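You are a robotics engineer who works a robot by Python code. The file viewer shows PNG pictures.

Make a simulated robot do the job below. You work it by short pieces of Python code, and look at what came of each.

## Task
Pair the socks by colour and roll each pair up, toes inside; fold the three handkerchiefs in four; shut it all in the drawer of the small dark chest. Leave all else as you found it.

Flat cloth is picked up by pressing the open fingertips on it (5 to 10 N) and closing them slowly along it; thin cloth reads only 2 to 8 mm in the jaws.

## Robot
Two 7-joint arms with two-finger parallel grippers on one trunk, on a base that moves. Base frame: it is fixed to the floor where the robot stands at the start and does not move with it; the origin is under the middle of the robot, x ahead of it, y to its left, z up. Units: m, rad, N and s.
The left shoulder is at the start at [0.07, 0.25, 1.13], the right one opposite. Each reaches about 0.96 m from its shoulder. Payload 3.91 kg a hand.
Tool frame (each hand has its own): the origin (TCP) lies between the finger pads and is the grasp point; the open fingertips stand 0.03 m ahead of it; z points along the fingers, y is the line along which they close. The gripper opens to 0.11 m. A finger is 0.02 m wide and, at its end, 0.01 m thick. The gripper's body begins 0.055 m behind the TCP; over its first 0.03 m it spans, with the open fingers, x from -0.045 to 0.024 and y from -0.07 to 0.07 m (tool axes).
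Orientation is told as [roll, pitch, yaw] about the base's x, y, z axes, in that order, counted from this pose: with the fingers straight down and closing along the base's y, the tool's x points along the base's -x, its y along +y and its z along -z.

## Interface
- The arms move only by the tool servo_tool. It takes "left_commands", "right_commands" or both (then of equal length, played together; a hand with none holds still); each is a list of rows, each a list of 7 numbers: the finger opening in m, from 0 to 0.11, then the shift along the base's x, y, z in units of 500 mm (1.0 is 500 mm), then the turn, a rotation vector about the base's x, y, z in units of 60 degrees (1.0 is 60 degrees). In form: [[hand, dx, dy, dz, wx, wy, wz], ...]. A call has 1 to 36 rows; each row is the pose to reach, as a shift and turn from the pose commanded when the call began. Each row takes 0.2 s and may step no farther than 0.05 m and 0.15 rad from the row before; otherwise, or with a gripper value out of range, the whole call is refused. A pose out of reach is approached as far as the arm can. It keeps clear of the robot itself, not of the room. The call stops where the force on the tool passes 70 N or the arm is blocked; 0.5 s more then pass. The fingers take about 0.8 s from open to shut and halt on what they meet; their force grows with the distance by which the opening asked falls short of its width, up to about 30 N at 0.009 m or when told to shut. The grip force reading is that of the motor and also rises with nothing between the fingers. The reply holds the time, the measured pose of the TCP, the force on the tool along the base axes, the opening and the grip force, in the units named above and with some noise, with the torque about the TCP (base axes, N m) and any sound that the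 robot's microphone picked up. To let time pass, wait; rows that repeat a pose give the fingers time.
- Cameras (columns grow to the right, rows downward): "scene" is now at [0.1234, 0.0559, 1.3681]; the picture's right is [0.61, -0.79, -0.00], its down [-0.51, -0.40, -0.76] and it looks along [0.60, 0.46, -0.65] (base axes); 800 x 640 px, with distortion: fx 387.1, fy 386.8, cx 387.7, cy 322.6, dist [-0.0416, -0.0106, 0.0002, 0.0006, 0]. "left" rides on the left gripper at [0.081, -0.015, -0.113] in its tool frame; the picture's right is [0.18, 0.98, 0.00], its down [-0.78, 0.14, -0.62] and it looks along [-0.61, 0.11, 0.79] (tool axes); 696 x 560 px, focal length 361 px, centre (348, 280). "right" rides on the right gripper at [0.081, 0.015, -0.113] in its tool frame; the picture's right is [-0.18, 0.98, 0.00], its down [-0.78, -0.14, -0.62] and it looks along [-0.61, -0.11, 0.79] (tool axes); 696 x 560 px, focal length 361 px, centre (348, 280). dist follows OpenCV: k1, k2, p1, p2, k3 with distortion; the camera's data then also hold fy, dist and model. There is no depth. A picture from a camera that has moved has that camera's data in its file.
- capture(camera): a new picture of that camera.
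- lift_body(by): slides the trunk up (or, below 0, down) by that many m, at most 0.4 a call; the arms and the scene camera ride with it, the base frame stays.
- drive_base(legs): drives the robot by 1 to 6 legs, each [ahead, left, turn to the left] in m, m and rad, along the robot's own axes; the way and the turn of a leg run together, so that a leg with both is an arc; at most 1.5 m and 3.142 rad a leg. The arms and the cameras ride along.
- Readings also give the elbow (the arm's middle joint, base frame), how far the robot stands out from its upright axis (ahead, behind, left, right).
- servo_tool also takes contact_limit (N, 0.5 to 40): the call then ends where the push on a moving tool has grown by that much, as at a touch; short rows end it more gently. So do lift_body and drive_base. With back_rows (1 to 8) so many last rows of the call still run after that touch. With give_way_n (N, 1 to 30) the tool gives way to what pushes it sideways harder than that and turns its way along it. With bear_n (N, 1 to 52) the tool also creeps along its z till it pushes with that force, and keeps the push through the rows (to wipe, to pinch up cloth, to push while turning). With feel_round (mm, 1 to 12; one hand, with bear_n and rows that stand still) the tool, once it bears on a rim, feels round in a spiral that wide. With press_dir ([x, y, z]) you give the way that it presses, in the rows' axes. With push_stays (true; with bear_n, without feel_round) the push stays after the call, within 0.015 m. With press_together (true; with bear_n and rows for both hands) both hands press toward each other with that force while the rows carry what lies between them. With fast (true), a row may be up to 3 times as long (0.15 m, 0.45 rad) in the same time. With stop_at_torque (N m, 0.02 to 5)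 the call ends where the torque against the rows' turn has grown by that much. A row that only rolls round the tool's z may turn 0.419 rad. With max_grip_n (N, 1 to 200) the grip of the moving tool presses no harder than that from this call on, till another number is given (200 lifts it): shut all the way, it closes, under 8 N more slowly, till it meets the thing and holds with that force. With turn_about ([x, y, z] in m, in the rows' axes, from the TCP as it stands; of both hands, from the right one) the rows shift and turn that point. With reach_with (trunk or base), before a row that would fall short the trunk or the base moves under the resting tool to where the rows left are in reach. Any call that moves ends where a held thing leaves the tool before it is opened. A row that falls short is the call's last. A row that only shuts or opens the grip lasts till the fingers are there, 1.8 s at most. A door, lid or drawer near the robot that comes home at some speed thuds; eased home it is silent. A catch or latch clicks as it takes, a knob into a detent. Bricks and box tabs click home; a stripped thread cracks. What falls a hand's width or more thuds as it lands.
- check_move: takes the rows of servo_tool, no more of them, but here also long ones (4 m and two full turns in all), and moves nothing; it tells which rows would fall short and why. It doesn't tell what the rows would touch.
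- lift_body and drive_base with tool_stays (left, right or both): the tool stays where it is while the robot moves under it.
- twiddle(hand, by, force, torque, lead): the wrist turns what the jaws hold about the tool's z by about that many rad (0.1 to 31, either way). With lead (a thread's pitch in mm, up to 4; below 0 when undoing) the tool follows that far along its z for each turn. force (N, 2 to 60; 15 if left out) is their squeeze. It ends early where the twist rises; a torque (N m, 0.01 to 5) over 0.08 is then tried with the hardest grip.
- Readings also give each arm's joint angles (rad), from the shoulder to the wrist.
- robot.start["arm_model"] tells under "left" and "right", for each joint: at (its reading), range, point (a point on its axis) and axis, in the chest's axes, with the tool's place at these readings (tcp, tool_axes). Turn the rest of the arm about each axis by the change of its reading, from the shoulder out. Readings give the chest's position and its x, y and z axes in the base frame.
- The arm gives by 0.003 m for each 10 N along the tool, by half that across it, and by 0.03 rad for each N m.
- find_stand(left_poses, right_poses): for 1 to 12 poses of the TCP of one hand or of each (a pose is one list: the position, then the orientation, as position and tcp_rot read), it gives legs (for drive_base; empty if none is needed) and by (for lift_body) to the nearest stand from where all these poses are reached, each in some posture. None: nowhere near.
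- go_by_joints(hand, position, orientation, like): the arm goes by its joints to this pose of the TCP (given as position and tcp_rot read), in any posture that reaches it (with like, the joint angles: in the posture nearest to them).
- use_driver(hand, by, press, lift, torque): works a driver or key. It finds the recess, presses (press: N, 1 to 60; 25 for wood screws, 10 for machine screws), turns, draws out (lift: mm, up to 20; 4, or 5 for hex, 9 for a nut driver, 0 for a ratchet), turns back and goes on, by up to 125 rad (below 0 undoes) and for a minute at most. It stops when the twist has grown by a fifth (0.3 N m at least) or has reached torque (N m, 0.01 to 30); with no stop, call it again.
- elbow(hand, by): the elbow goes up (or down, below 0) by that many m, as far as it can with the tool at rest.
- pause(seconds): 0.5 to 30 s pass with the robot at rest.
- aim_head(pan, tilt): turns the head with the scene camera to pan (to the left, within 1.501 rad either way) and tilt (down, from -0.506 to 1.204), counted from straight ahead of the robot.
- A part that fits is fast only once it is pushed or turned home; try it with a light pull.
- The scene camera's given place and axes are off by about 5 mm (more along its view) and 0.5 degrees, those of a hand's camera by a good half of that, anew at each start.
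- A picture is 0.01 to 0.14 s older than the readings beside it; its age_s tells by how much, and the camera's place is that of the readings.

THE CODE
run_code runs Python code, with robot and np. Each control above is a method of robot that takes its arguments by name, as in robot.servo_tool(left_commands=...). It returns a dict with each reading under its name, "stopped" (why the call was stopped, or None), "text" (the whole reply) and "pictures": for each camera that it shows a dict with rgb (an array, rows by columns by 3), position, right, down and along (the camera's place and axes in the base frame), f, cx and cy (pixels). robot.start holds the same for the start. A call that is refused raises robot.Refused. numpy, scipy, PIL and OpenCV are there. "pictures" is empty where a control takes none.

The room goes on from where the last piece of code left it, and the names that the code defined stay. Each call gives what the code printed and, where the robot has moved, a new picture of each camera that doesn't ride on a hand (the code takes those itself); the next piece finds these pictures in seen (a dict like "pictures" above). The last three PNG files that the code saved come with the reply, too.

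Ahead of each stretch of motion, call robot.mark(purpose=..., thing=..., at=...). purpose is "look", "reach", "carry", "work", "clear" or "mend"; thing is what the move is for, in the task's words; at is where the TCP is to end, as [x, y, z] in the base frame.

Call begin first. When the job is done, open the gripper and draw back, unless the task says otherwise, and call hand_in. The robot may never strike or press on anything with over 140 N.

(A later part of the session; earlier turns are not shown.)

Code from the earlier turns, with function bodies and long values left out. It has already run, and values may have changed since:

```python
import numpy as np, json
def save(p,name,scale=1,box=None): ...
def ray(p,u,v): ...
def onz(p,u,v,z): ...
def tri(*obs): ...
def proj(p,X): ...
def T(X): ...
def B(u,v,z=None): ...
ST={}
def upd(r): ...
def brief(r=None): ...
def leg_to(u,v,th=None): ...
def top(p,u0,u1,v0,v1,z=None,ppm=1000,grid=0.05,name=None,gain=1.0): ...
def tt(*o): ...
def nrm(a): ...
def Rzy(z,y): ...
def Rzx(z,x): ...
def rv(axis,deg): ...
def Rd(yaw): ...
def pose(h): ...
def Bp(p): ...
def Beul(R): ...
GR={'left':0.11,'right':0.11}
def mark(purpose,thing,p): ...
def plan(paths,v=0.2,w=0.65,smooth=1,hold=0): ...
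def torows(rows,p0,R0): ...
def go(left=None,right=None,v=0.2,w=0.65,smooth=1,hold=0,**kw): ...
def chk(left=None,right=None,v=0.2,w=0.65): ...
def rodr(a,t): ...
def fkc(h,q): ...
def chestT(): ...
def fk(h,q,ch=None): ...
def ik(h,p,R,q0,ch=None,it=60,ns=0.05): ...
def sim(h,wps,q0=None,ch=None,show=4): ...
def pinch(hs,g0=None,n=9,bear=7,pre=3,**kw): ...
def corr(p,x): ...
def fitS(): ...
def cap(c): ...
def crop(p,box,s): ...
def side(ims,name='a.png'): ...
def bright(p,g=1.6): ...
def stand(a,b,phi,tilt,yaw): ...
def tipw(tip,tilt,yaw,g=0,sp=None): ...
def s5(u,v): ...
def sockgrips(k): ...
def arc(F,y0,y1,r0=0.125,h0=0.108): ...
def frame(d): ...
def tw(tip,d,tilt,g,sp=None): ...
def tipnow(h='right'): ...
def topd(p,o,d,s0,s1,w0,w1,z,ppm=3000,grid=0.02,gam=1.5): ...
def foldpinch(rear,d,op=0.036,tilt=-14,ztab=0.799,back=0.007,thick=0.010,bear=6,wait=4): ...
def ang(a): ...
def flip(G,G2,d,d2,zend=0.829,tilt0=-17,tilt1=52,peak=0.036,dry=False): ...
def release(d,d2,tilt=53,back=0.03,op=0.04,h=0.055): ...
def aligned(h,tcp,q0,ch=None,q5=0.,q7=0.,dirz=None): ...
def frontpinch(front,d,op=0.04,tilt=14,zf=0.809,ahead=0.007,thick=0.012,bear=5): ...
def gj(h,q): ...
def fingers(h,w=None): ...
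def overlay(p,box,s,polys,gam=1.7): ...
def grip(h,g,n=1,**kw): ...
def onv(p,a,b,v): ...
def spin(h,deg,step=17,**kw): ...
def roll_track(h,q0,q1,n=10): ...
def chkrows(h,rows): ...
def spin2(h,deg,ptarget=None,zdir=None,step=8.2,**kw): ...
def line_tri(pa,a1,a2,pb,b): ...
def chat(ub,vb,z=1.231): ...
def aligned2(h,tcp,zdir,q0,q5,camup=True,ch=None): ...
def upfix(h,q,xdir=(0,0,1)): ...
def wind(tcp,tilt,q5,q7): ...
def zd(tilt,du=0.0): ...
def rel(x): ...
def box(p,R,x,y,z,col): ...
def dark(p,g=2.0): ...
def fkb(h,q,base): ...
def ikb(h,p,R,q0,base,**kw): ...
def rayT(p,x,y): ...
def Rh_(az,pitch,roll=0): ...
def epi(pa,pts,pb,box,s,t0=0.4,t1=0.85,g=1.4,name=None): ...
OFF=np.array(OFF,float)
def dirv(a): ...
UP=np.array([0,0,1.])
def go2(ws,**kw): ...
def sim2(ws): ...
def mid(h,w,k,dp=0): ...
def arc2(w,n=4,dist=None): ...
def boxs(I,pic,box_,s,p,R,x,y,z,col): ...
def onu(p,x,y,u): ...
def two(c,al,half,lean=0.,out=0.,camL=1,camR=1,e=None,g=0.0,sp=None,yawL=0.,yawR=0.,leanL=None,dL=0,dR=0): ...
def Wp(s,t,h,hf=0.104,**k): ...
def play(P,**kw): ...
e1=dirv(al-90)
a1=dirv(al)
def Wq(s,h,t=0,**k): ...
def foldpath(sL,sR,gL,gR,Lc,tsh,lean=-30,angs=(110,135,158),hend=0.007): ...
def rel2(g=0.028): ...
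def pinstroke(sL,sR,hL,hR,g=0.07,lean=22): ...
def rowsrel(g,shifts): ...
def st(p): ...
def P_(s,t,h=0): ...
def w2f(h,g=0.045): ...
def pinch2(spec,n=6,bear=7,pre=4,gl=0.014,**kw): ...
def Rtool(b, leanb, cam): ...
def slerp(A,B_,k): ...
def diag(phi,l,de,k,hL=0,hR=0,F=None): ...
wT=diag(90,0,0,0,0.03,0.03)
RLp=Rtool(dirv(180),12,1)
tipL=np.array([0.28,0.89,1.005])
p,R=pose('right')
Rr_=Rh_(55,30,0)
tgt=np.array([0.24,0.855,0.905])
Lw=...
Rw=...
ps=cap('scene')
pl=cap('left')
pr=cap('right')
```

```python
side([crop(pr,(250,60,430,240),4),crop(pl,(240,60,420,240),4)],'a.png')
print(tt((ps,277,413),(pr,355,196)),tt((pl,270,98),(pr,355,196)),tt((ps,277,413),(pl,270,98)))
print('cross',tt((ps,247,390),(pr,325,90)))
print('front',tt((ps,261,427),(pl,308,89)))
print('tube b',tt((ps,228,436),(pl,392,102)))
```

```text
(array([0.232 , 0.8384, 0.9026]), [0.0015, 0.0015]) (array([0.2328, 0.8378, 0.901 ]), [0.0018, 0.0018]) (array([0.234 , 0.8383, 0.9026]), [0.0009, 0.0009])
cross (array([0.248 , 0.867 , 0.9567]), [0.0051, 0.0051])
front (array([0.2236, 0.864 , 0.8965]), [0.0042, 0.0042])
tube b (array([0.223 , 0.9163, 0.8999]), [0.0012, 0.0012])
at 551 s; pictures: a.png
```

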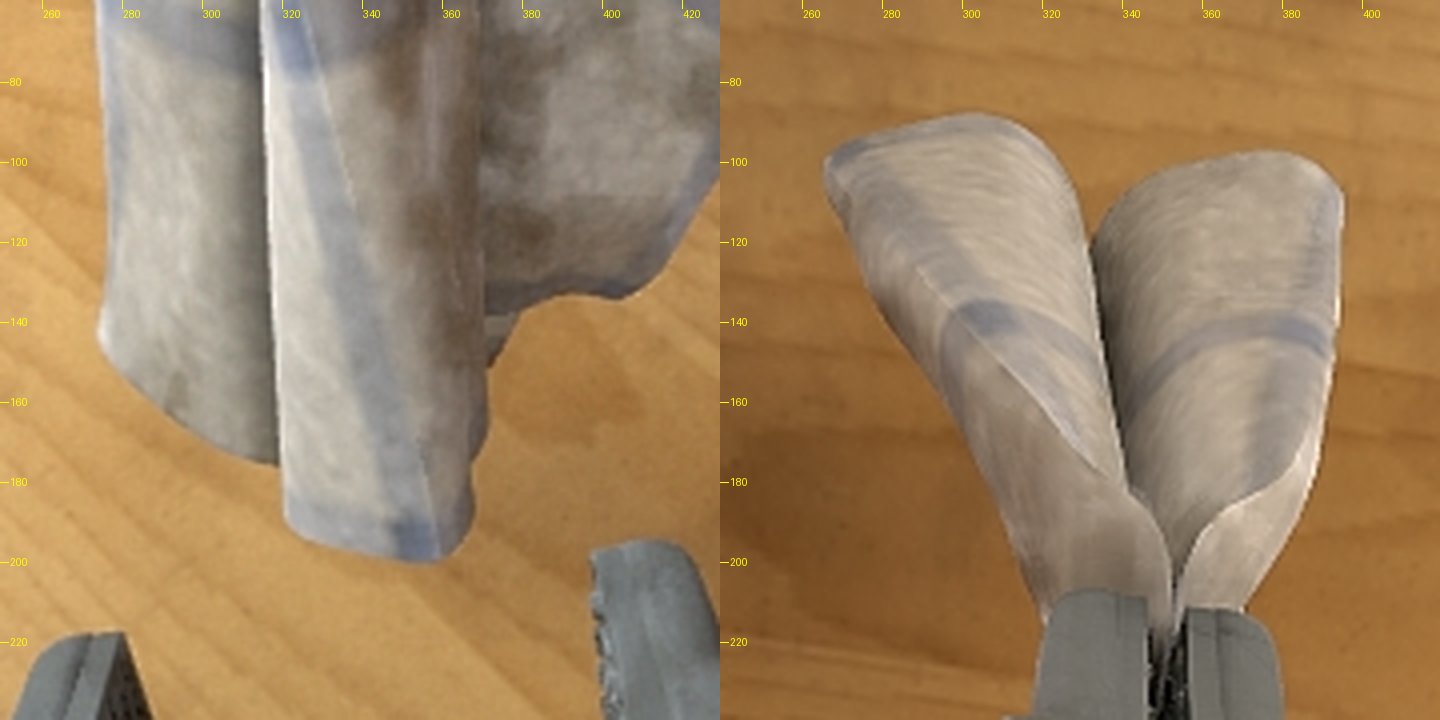

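```python
Rg=Rh_(76,28,0);tipg=np.array([0.241,0.862,0.907])
mark('mend','white handkerchief',tipg-0.03*Rg[:,2])
r=upd(robot.elbow(hand='right',by=0.08));print(T(ST['right_elbow']))
r=go(right=[(tipg-0.065*Rg[:,2],Rg,0.052),(tipg-0.03*Rg[:,2],Rg,0.052,0.07)],v=0.12);brief()
ps=cap('scene');pl=cap('left');pr=cap('right');side([crop(pl,(180,20,480,260),2.5),crop(pr,(200,60,500,300),2.5)],'b.png')
```

```text
[-0.0103  0.285   1.076 ]
t=554.6 stop=None base=[0.0374, 0.8489, 0.002] T=[-0.2339  0.8201] chestz=1.2319
 left: T=[0.2866 0.8912 1.0345] rot=[-0.004, 0.208, 0.349] F=[0.6, -0.3, -0.1] w=0.0027 g=30.0 q=[1.548, 1.0, -1.571, 2.077, 1.754, -1.587, 1.428] elb=[0.2498 1.2549 1.2271]
 right: T=[0.2345 0.8372 0.9203] rot=[0.003, 1.079, -1.464] F=[-0.1, -0.6, 0.4] w=0.0528 g=0.0 q=[1.477, 0.211, -2.068, 1.808, -2.175, 0.017, 0.367] elb=[0.0901 0.3633 1.1849]
at 555 s; pictures: scene, b.png
```

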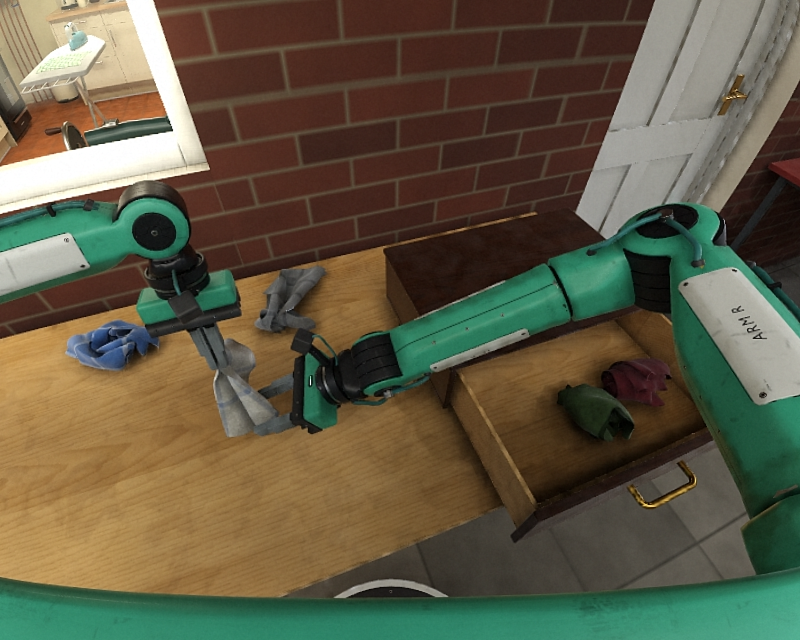

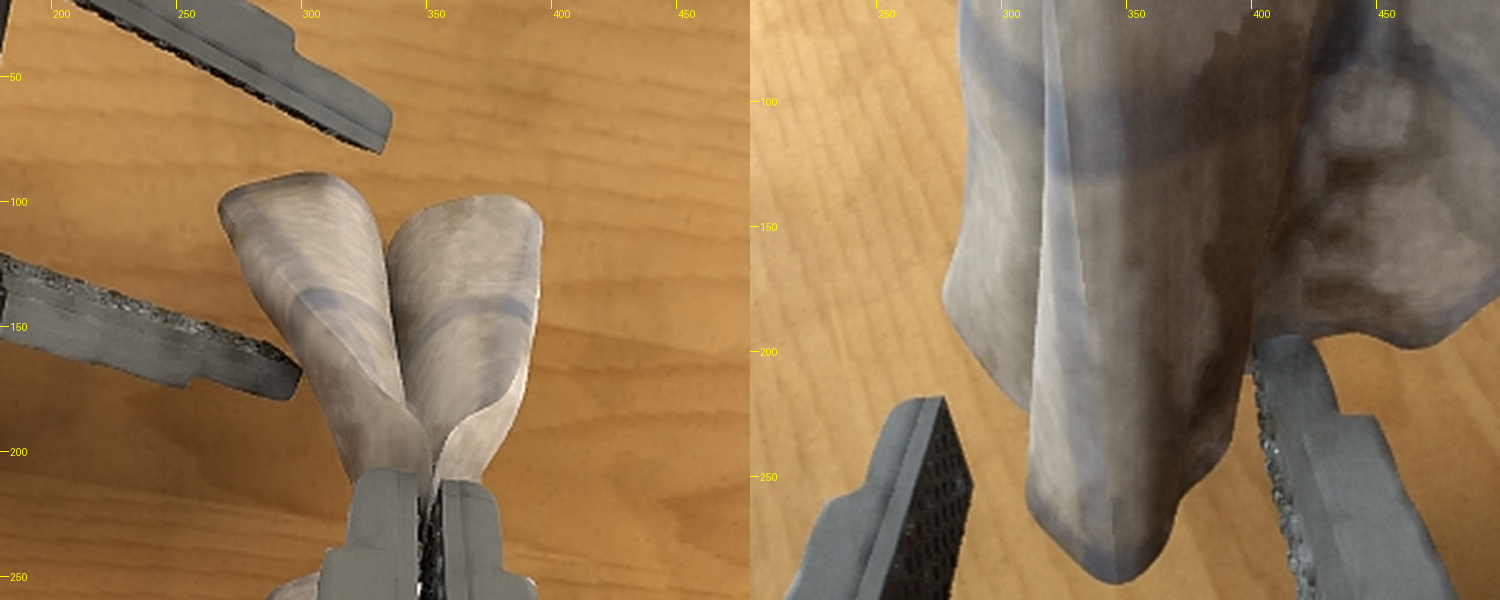

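```python
r=rowsrel_=upd(robot.servo_tool(right_commands=[[g,0,0,0,0,0,0] for g in(0.04,0.028,0.016,0.0,0.0)]));GR['right']=0.0;brief()
ps=cap('scene');pl=cap('left');pr=cap('right');side([crop(pl,(180,20,480,260),2.5),crop(pr,(200,60,500,300),2.5)],'b.png')
```

```text
t=561.8 stop=None base=[0.0374, 0.8489, 0.0] T=[-0.2339  0.8201] chestz=1.2319
 left: T=[0.2865 0.8911 1.0345] rot=[-0.004, 0.208, 0.349] F=[0.8, -0.6, -0.1] w=0.0027 g=30.4 q=[1.548, 1.0, -1.571, 2.077, 1.754, -1.587, 1.428] elb=[0.2498 1.2549 1.2271]
 right: T=[0.235  0.8367 0.9207] rot=[0.004, 1.077, -1.461] F=[-0.5, -0.5, 0.3] w=0.0024 g=3.5 q=[1.489, 0.206, -2.08, 1.806, -2.166, 0.007, 0.367] elb=[0.0917 0.365  1.1902]
at 562 s; pictures: scene, b.png
```

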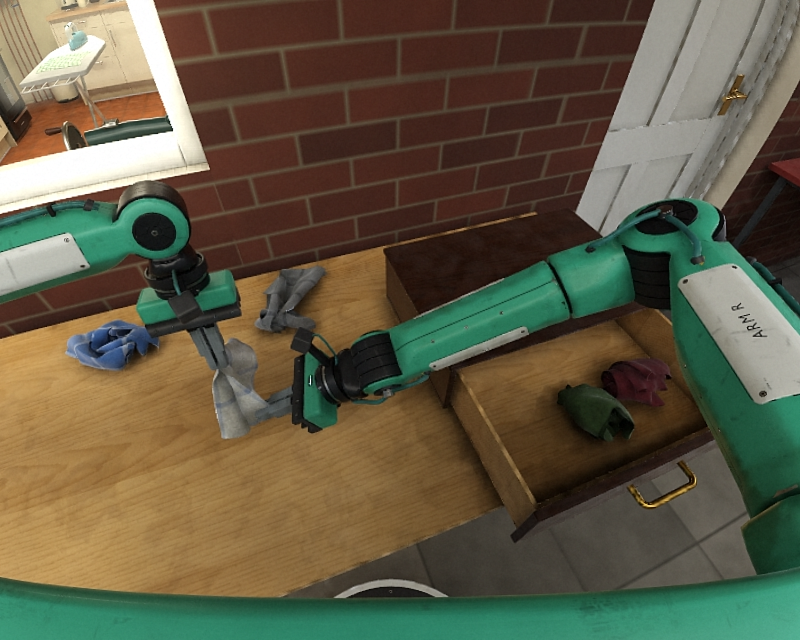

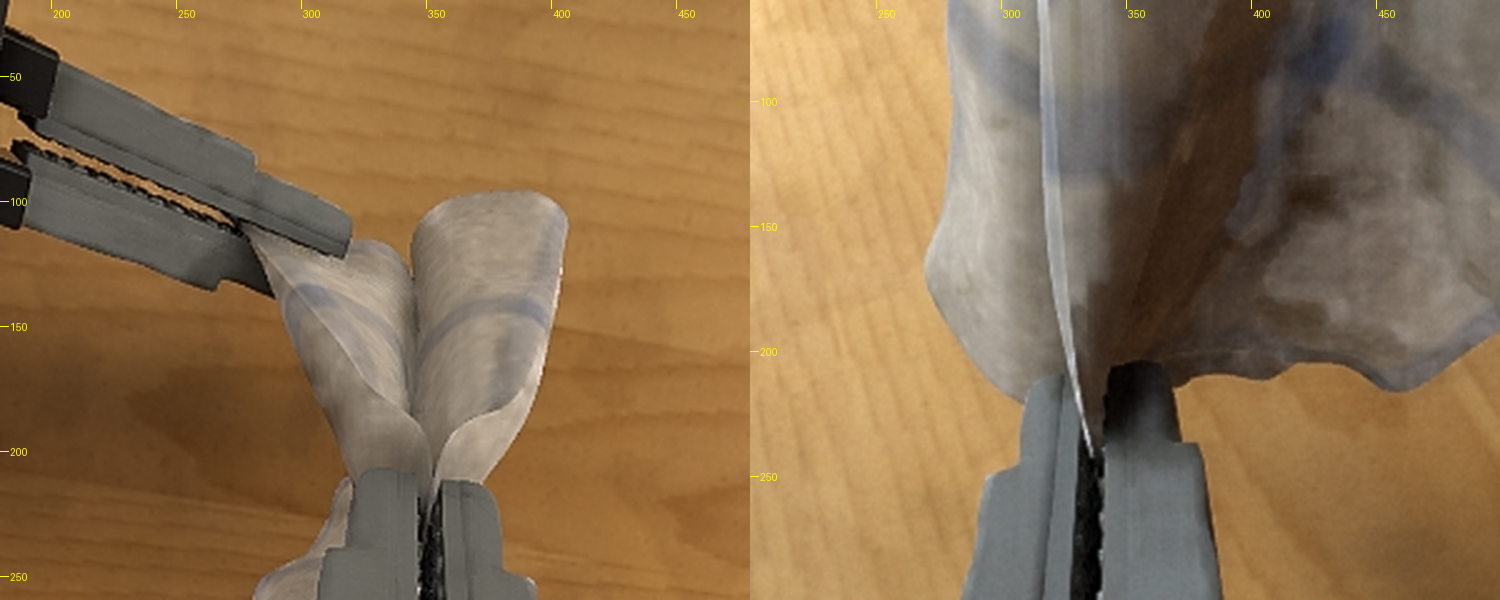

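```python
def wsp(s,t,h,gam,pitch,D=0.104,outL=8):
    L=P_(s,t,h);Rt=L+D*(-np.cos(np.radians(gam))*a1-np.sin(np.radians(gam))*UP)
    RL=rv(np.cross(UP,a1),outL)@Rzx(-UP,-e1);RR=Rh_(58,pitch,0)
    return {'left':(L-OFF-0.03*RL[:,2],RL,0.0),'right':(Rt-0.03*RR[:,2],RR,0.0)}
W0=wsp(0.17,0.115,0.205,25,42)
lay=[wsp(0.165,0.115,0.17,18,45),wsp(0.14,0.09,0.125,12,48),wsp(0.10,0.05,0.07,5,52),wsp(0.06,0.01,0.03,0,54),wsp(0.03,-0.02,0.014,0,55)]
sim2(arc2(W0,3)+lay)
r=go2(arc2(W0,3),v=0.12,w=0.45,max_grip_n=26);brief()
ps=cap('scene');pl=cap('left');pr=cap('right');side([pl['rgb'],pr['rgb']],'b.png')
side([crop(ps,(130,240,330,420),5)],'a.png')
```

```text
left
   [0.328 0.89  1.036] q [ 1.55  0.99 -1.57  1.97  1.71 -1.57  1.15] err 0.000 0.00 elb [0.25 1.25 1.23]
   [0.369 0.888 1.034] q [ 1.54  0.98 -1.56  1.88  1.68 -1.53  0.88] err 0.000 0.00 elb [0.26 1.25 1.23]
   [0.408 0.884 1.031] q [ 1.53  0.96 -1.55  1.78  1.66 -1.48  0.61] err 0.000 0.00 elb [0.26 1.24 1.22]
   [0.404 0.887 0.996] q [ 1.47  0.96 -1.57  1.78  1.62 -1.43  0.61] err 0.000 0.00 elb [0.26 1.24 1.21]
   [0.369 0.879 0.951] q [ 1.4   0.97 -1.6   1.87  1.54 -1.35  0.69] err 0.000 0.00 elb [0.25 1.24 1.19]
   [0.314 0.866 0.896] q [ 1.29  0.95 -1.64  1.98  1.4  -1.26  0.83] err 0.000 0.00 elb [0.25 1.24 1.16]
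   [0.259 0.853 0.856] q [ 1.2   0.92 -1.67  2.07  1.25 -1.22  0.98] err 0.000 0.00 elb [0.25 1.23 1.14]
   [0.218 0.844 0.84 ] q [ 1.13  0.89 -1.68  2.13  1.15 -1.23  1.09] err 0.000 0.00 elb [0.25 1.23 1.12]
right
   [0.266 0.815 0.937] q [ 1.56  0.21 -2.07  1.79 -2.03  0.09  0.35] err 0.000 0.00 elb [0.09 0.36 1.22]
   [0.299 0.795 0.957] q [ 1.61  0.22 -2.04  1.76 -1.91  0.2   0.33] err 0.000 0.00 elb [0.09 0.36 1.24]
   [0.333 0.779 0.979] q [ 1.64  0.21 -1.99  1.71 -1.8   0.34  0.31] err 0.000 0.00 elb [0.09 0.36 1.25]
   [0.327 0.778 0.957] q [ 1.6   0.2  -1.98  1.7  -1.82  0.4   0.3 ] err 0.000 0.00 elb [0.1  0.36 1.24]
   [0.292 0.769 0.924] q [ 1.51  0.26 -1.95  1.78 -1.99  0.49  0.39] err 0.000 0.00 elb [0.08 0.35 1.2 ]
   [0.237 0.756 0.883] q [ 1.4   0.32 -1.93  1.9  -2.18  0.62  0.48] err 0.000 0.00 elb [0.06 0.33 1.16]
   [0.182 0.744 0.852] q [ 1.26  0.4  -1.9   2.01 -2.34  0.73  0.52] err 0.000 0.00 elb [0.03 0.31 1.11]
   [0.141 0.734 0.837] q [ 1.16  0.47 -1.87  2.09 -2.44  0.81  0.52] err 0.000 0.00 elb [0.   0.29 1.08]
t=564.0 stop=None base=[0.0374, 0.8489, 0.0] T=[-0.2339  0.8201] chestz=1.2352
 left: T=[0.4072 0.8823 1.0302] rot=[-0.138, -0.005, -0.203] F=[-0.1, -6.2, -1.0] w=0.0027 g=29.8 q=[1.508, 0.958, -1.524, 1.794, 1.639, -1.487, 0.63] elb=[0.2585 1.241  1.221 ]
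 right: T=[0.3346 0.7792 0.9802] rot=[-0.002, 0.845, -1.777] F=[0.1, 5.7, 0.8] w=0.0021 g=29.6 q=[1.803, 0.127, -2.189, 1.716, -1.918, 0.143, 0.581] elb=[0.1001 0.3935 1.3162]
at 566 s; pictures: scene, b.png, a.png
```

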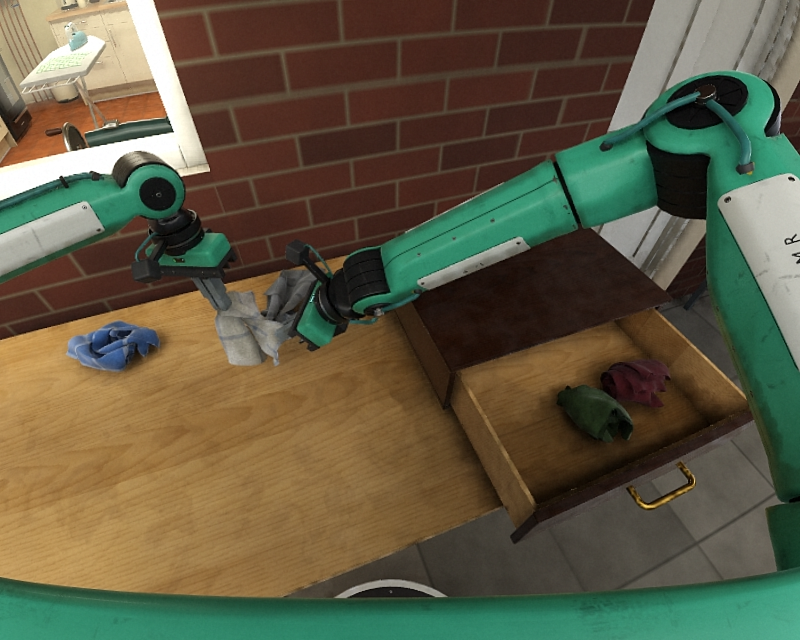

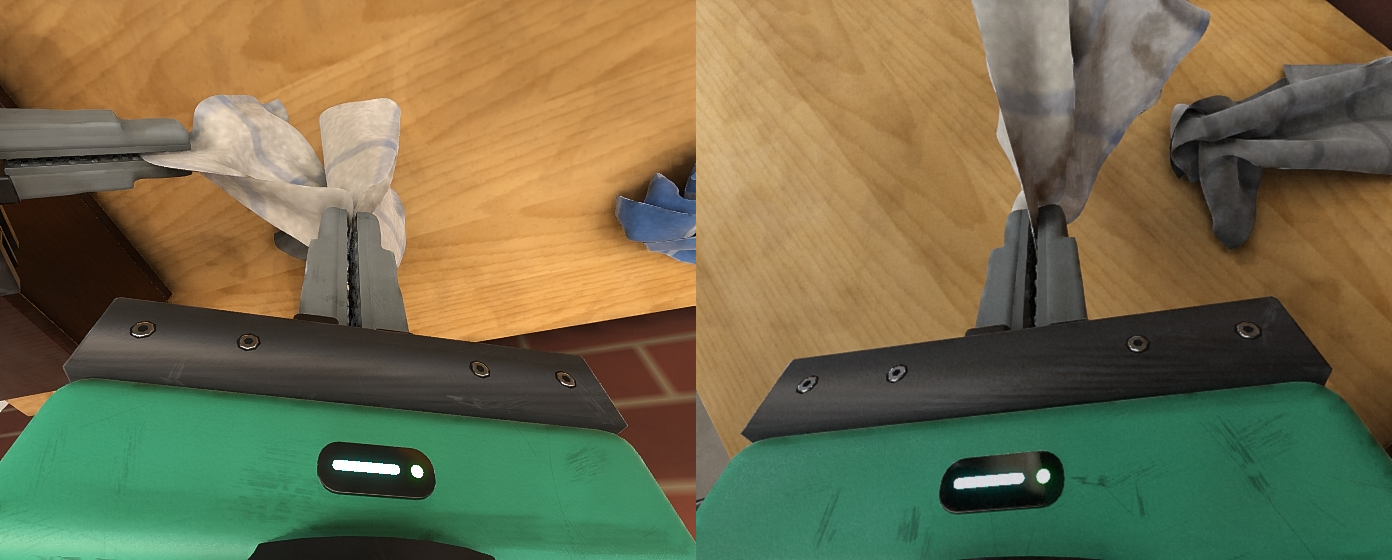

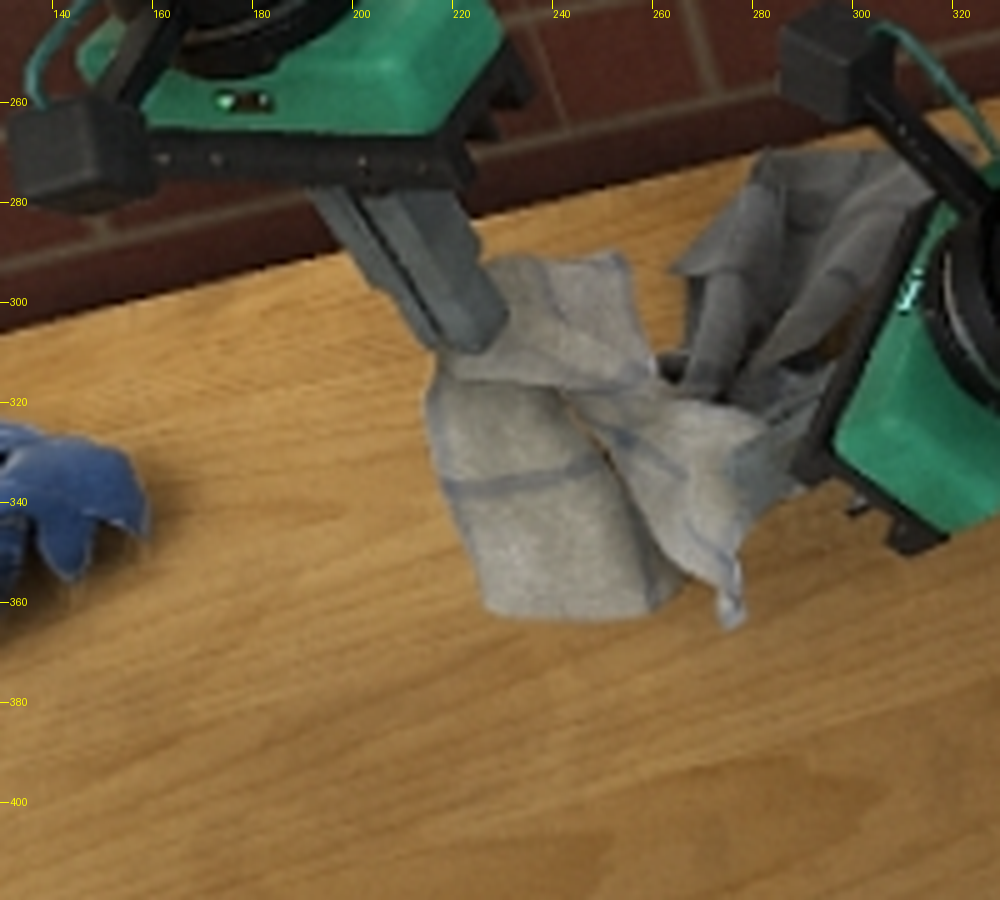

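```python
D=0.097
lay=[wsp(0.165,0.115,0.17,18,48,D),wsp(0.14,0.085,0.122,12,52,D),wsp(0.10,0.04,0.068,5,55,D),wsp(0.065,0.0,0.03,0,57,D),wsp(0.04,-0.035,0.015,0,58,D)]
mark('mend','white handkerchief',lay[-1]['right'][0])
r=go2(lay,v=0.11);brief()
ps=cap('scene');pl=cap('left');pr=cap('right');side([pl['rgb'],pr['rgb']],'b.png')
side([crop(ps,(170,330,400,510),5)],'a.png')
```

```text
t=570.0 stop=None base=[0.0374, 0.8489, 0.002] T=[-0.2339  0.8201] chestz=1.2305
 left: T=[0.2181 0.8252 0.8417] rot=[-0.145, 0.004, -0.211] F=[0.0, -6.0, 1.5] w=0.0027 g=30.4 q=[1.183, 0.838, -1.719, 2.122, 1.175, -1.218, 1.127] elb=[0.2604 1.2062 1.1219]
 right: T=[0.1445 0.7234 0.8374] rot=[0.009, 0.555, -1.771] F=[0.8, 5.4, -1.0] w=0.0021 g=30.8 q=[1.442, 0.363, -2.147, 2.098, -2.47, 0.672, 0.796] elb=[0.0532 0.3119 1.171 ]
at 570 s; pictures: scene, b.png, a.png
```

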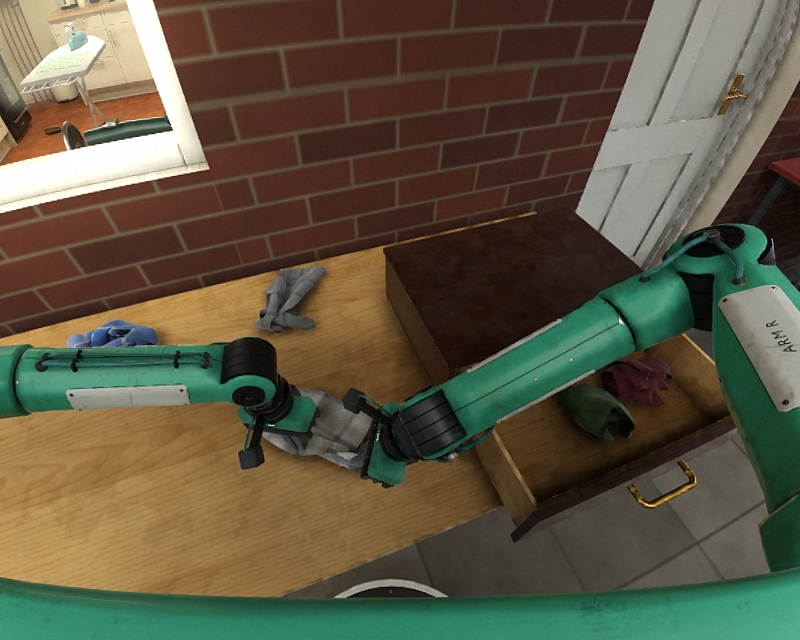

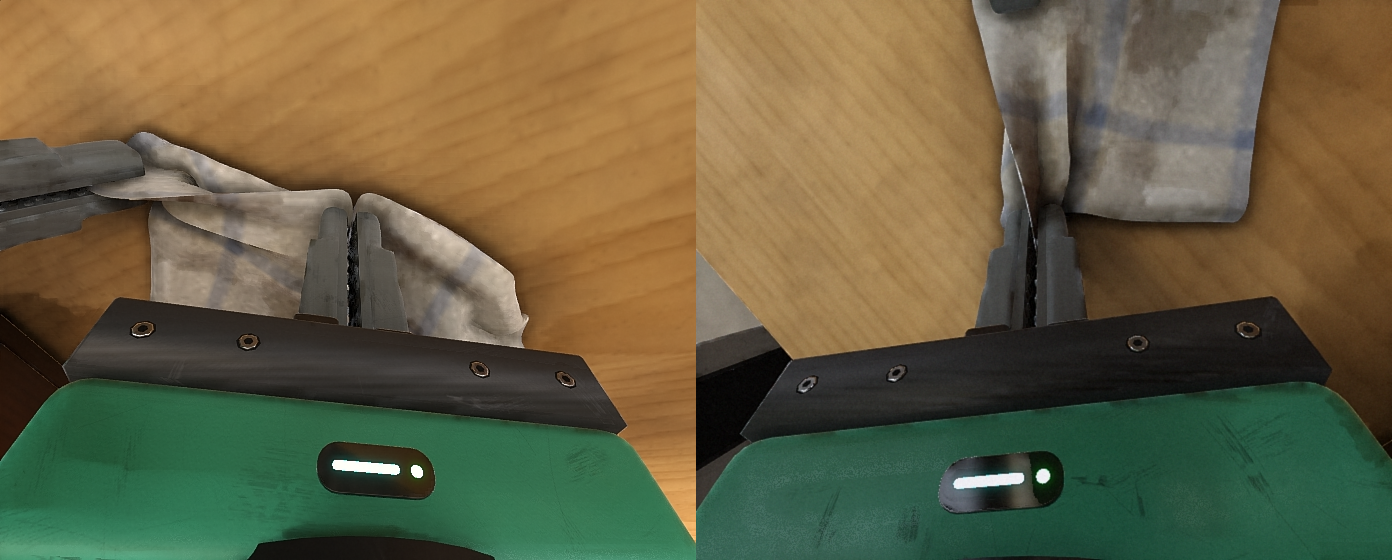

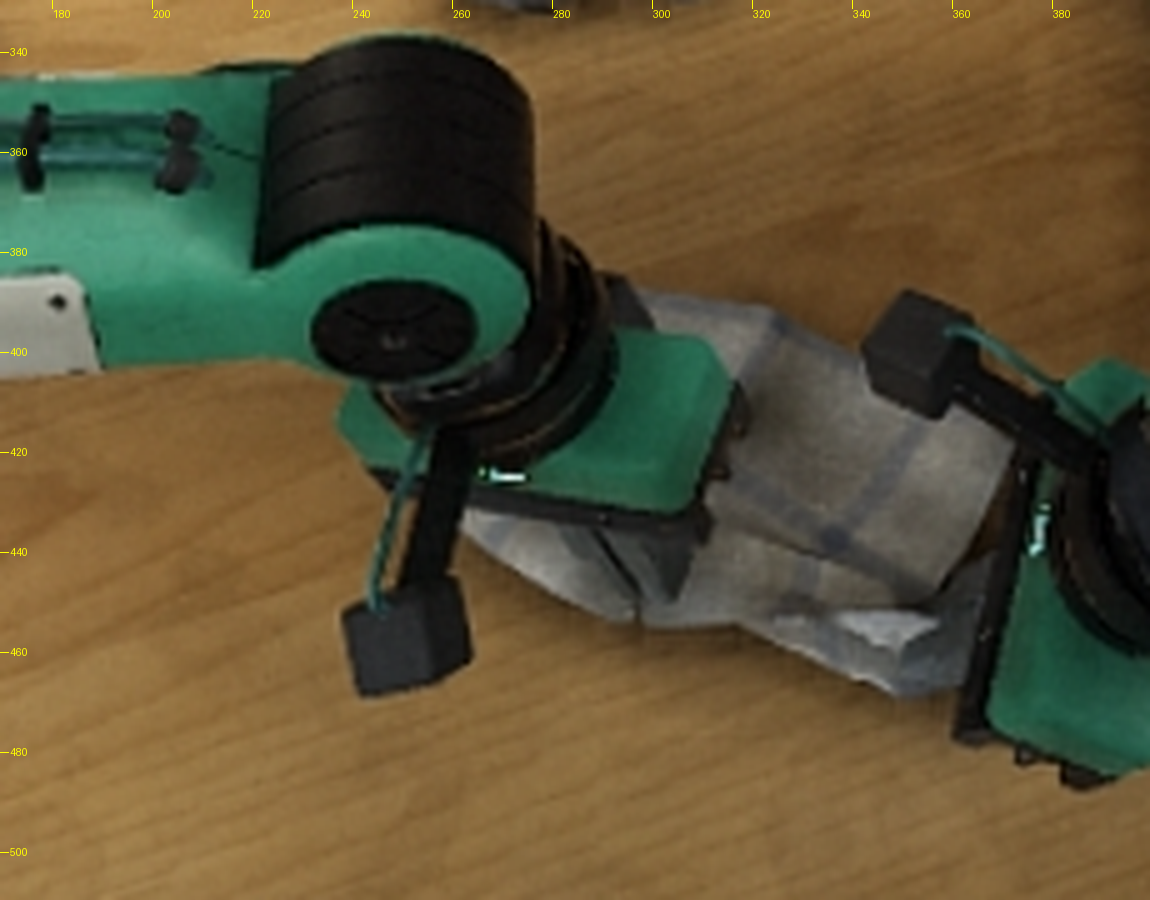

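```python
Xb=T(onz(pl,515,280,0.81));print(st(Xb))
p,R=pose('left');RLb=Rzx(-UP,dirv(32))
tg=Xb-0.012*dirv(32)+0.008*dirv(-58);tg[2]=0.798+0.03+0.045
mark('mend','white handkerchief',tg-0.04*UP)
r=go(left=[(p+0.004*UP,None,0.026,0.03),(p+0.045*UP+0.015*a1,None,0.036,0.1),(tg,RLb,0.04)]);brief()
ps=cap('scene');pl=cap('left');pr=cap('right');side([pl['rgb'],pr['rgb']],'b.png')
side([crop(pl,(180,100,560,330),3.5)],'a.png')
```

```text
[0.0552 0.0539 0.012 ]
t=574.8 stop=None base=[0.0374, 0.8489, 0.0] T=[-0.2339  0.8201] chestz=1.2312
 left: T=[0.2594 0.8752 0.8722] rot=[0.007, 0.0, -2.229] F=[0.3, -0.4, 0.3] w=0.0411 g=0.1 q=[1.414, 0.913, -1.888, 2.14, 1.23, -1.251, -0.93] elb=[0.2638 1.2273 1.185 ]
 right: T=[0.1434 0.7225 0.8374] rot=[0.007, 0.555, -1.773] F=[-0.2, -0.2, 0.3] w=0.0021 g=30.3 q=[1.438, 0.367, -2.149, 2.1, -2.473, 0.67, 0.796] elb=[0.0526 0.311  1.1709]
at 575 s; pictures: scene, b.png, a.png
```

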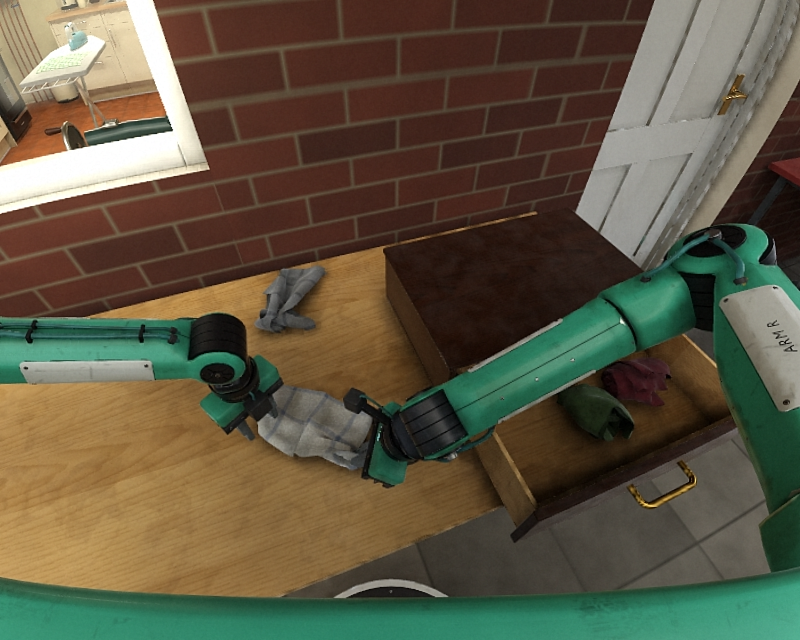

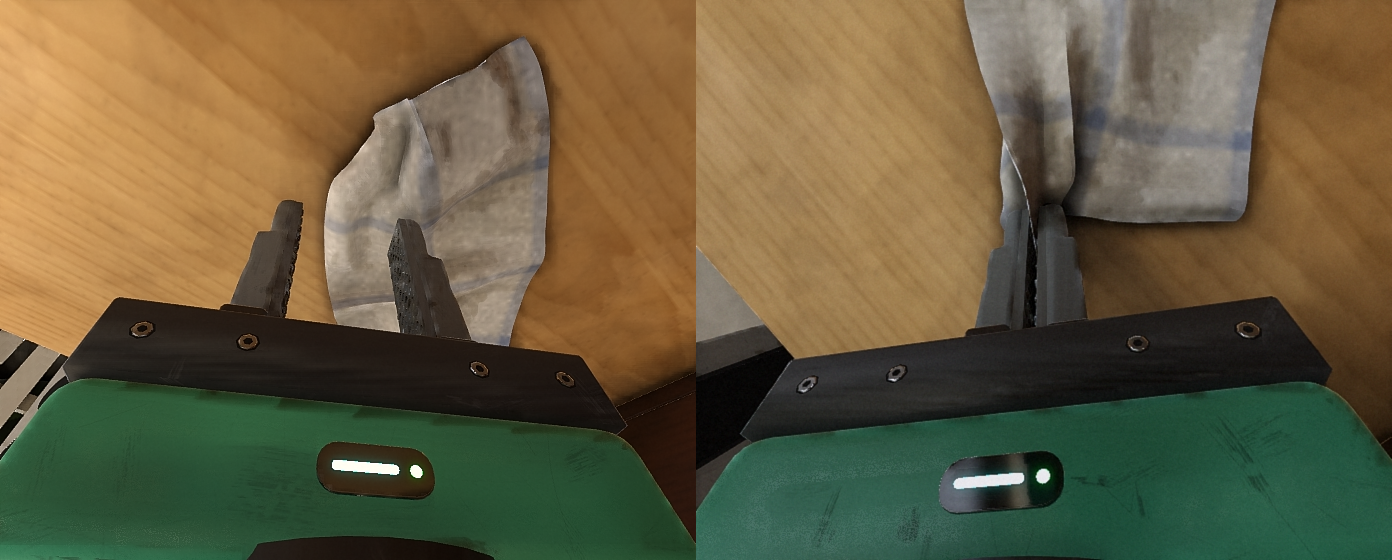

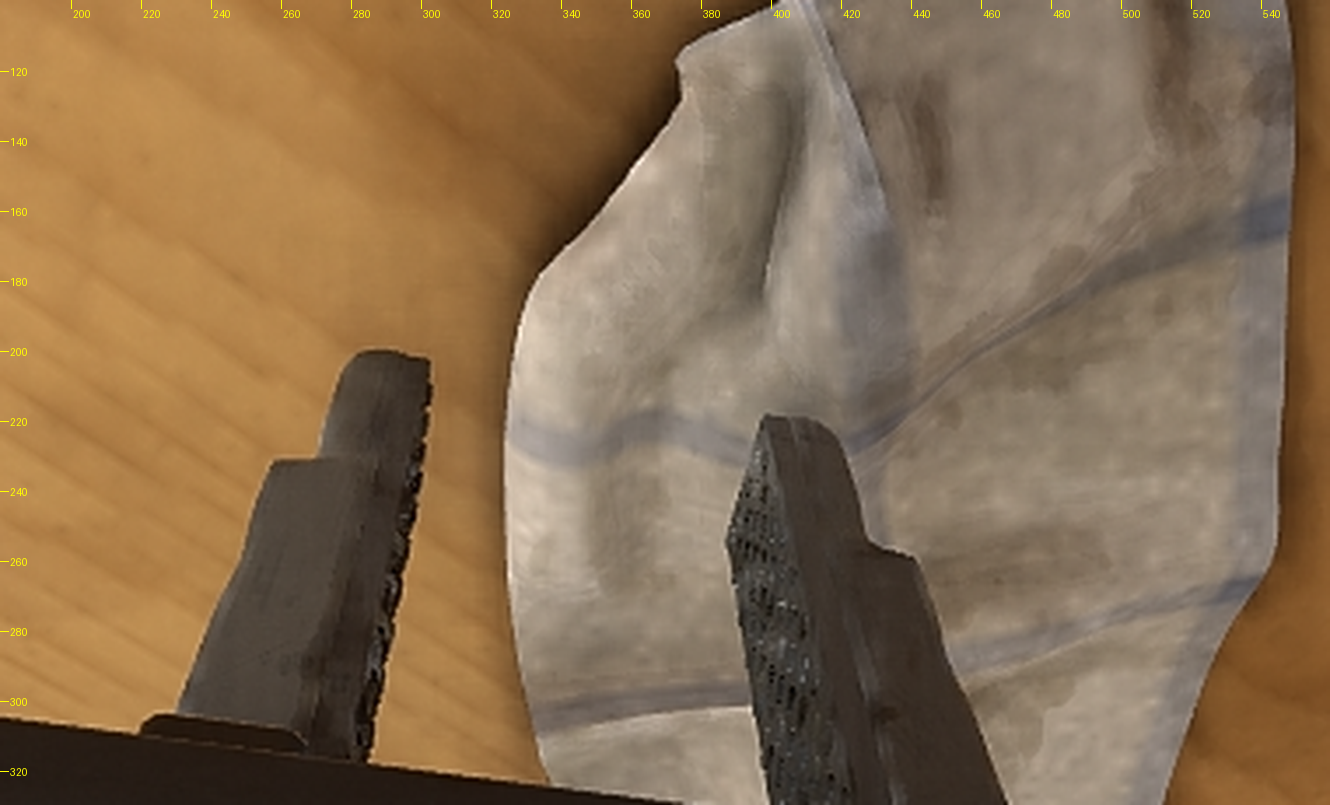

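```python
side([crop(ps,(235,375,345,475),10)],'a.png');side([crop(pl,(300,20,560,260),5)],'b.png')
for x,y in[(525,38),(412,100),(373,115),(332,178),(325,225),(335,305),(430,215),(547,162),(543,262)]: print(x,y,st(T(onz(pl,x,y,0.808))))
```

```text
525 38 [0.1449 0.0884 0.01  ]
412 100 [0.0964 0.0779 0.01  ]
373 115 [0.0781 0.0766 0.01  ]
332 178 [0.0511 0.0529 0.01  ]
325 225 [0.0392 0.028  0.01  ]
335 305 [ 0.0272 -0.0309  0.01  ]
430 215 [0.0964 0.0182 0.01  ]
547 162 [0.1566 0.0317 0.01  ]
543 262 [ 0.1578 -0.0321  0.01  ]
at 575 s; pictures: a.png, b.png
```

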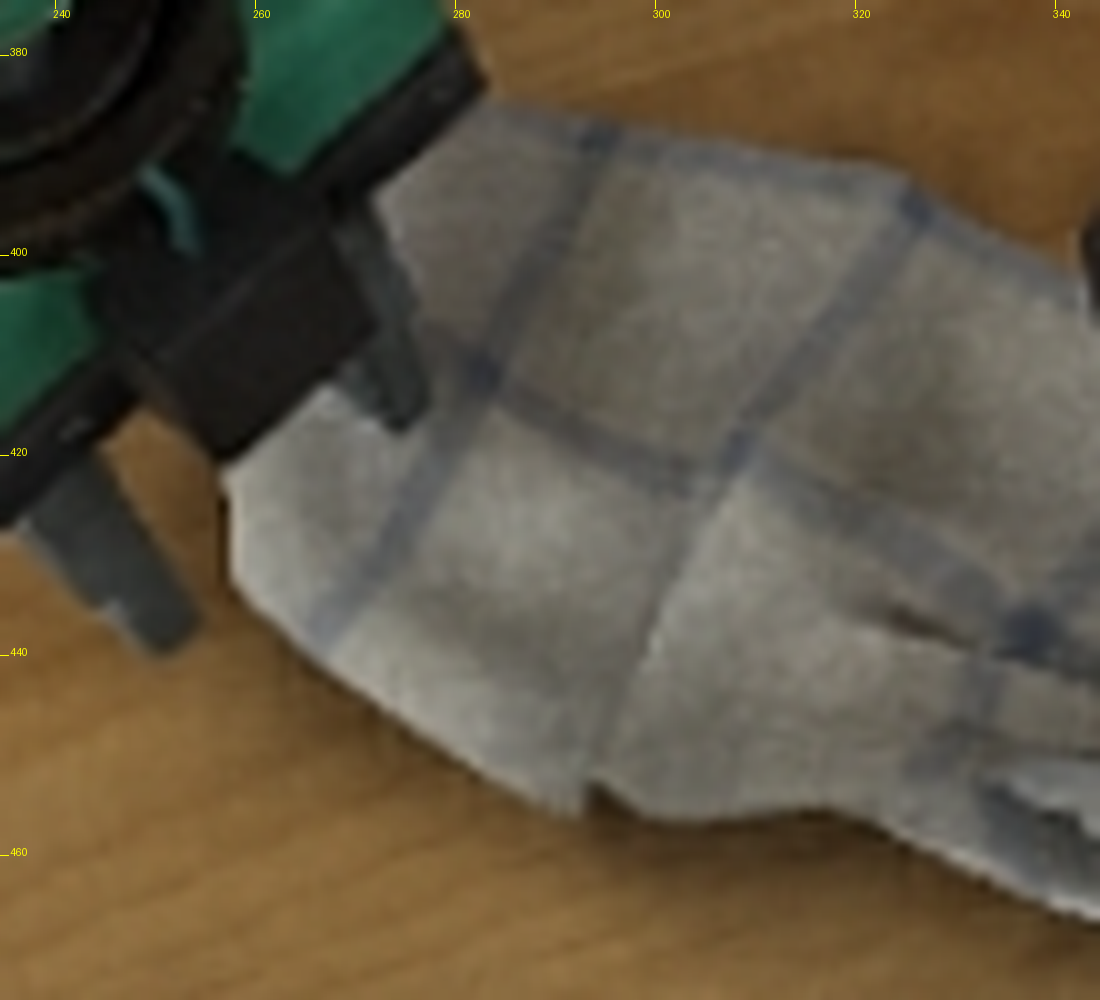

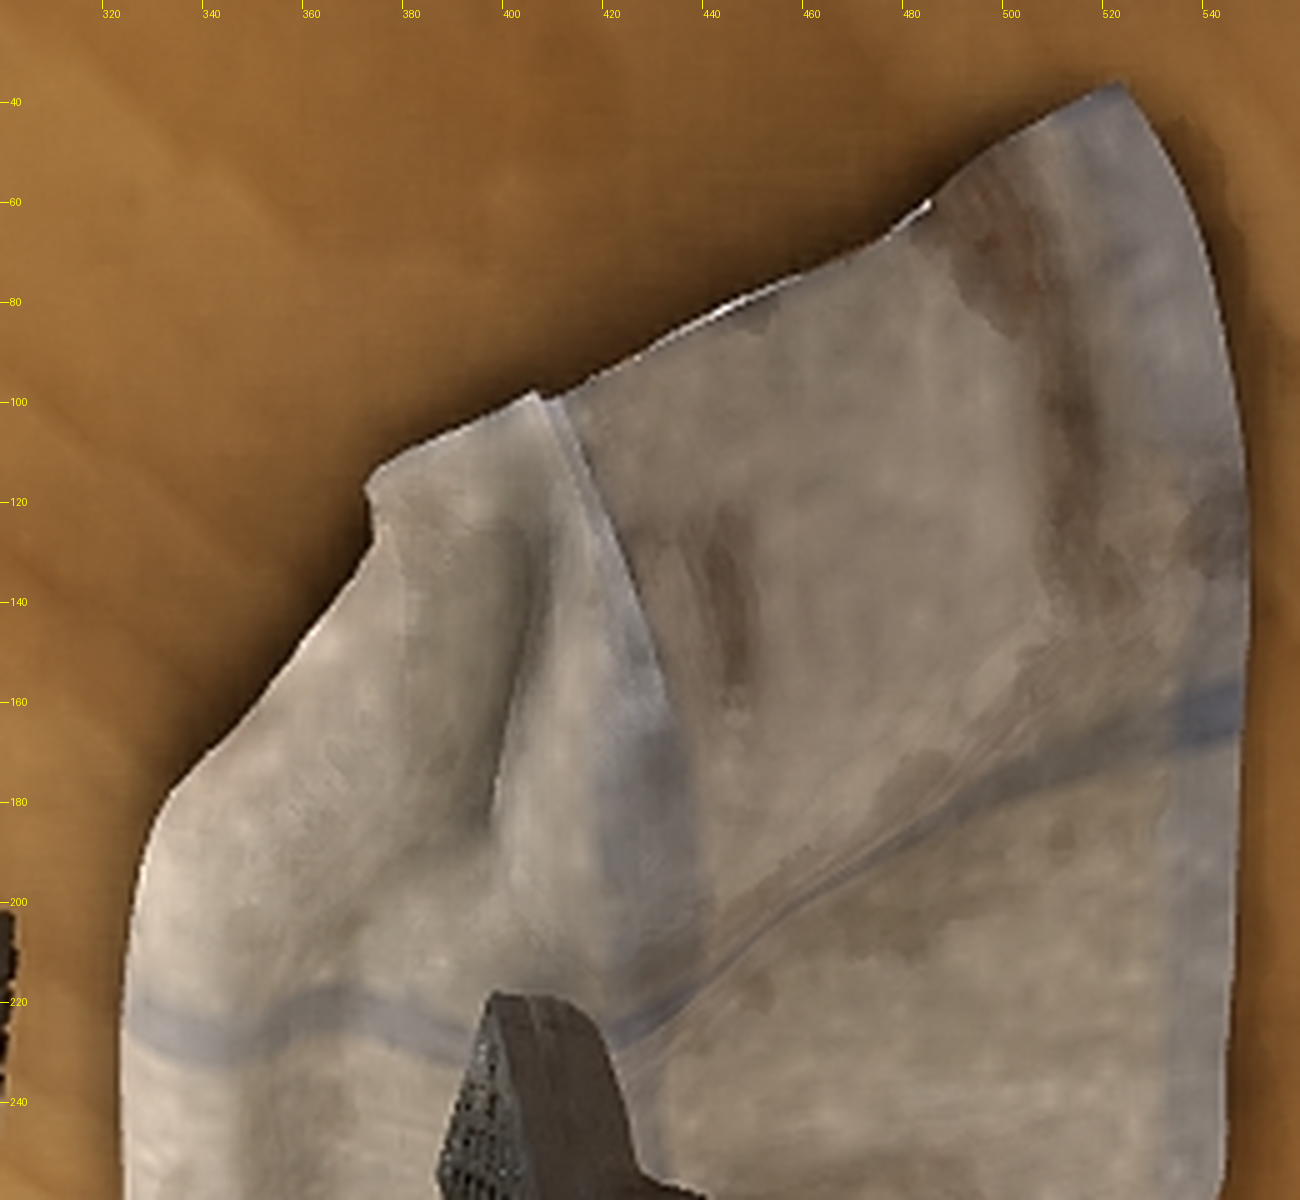

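```python
Xe=T(onz(pl,326,204,0.808));print(st(Xe))
tg=Xe+0.011*dirv(-58);tg[2]=0.798+0.03
r=go(left=[(tg+0.022*UP,RLb,0.036,0.1),(tg+0.004*UP,RLb,0.036,0.05)],smooth=0)
r=pinch2({'left':[0,0,0]},n=4,bear=4,pre=2,max_grip_n=26);brief()
ps=cap('scene');pl=cap('left');side([crop(pl,(180,20,600,320),3)],'a.png')
print(np.linalg.norm(tipnow('left')+OFF-tipnow('right')))
```

```text
[0.0437 0.04   0.01  ]
t=578.2 stop=None base=[0.0374, 0.8489, 0.0] T=[-0.2339  0.8201] chestz=1.2312
 left: T=[0.254  0.8707 0.8303] rot=[0.0, 0.0, -2.229] F=[-0.3, -1.2, 6.1] w=0.0096 g=22.9 q=[1.351, 0.867, -1.93, 2.086, 1.159, -1.196, -0.904] elb=[0.2681 1.2129 1.165 ]
 right: T=[0.1431 0.7225 0.8374] rot=[0.007, 0.555, -1.773] F=[-0.3, 0.0, 0.3] w=0.0021 g=30.2 q=[1.438, 0.367, -2.149, 2.098, -2.471, 0.67, 0.794] elb=[0.0526 0.311  1.1709]
0.16104026839144003
at 578 s; pictures: scene, a.png
```

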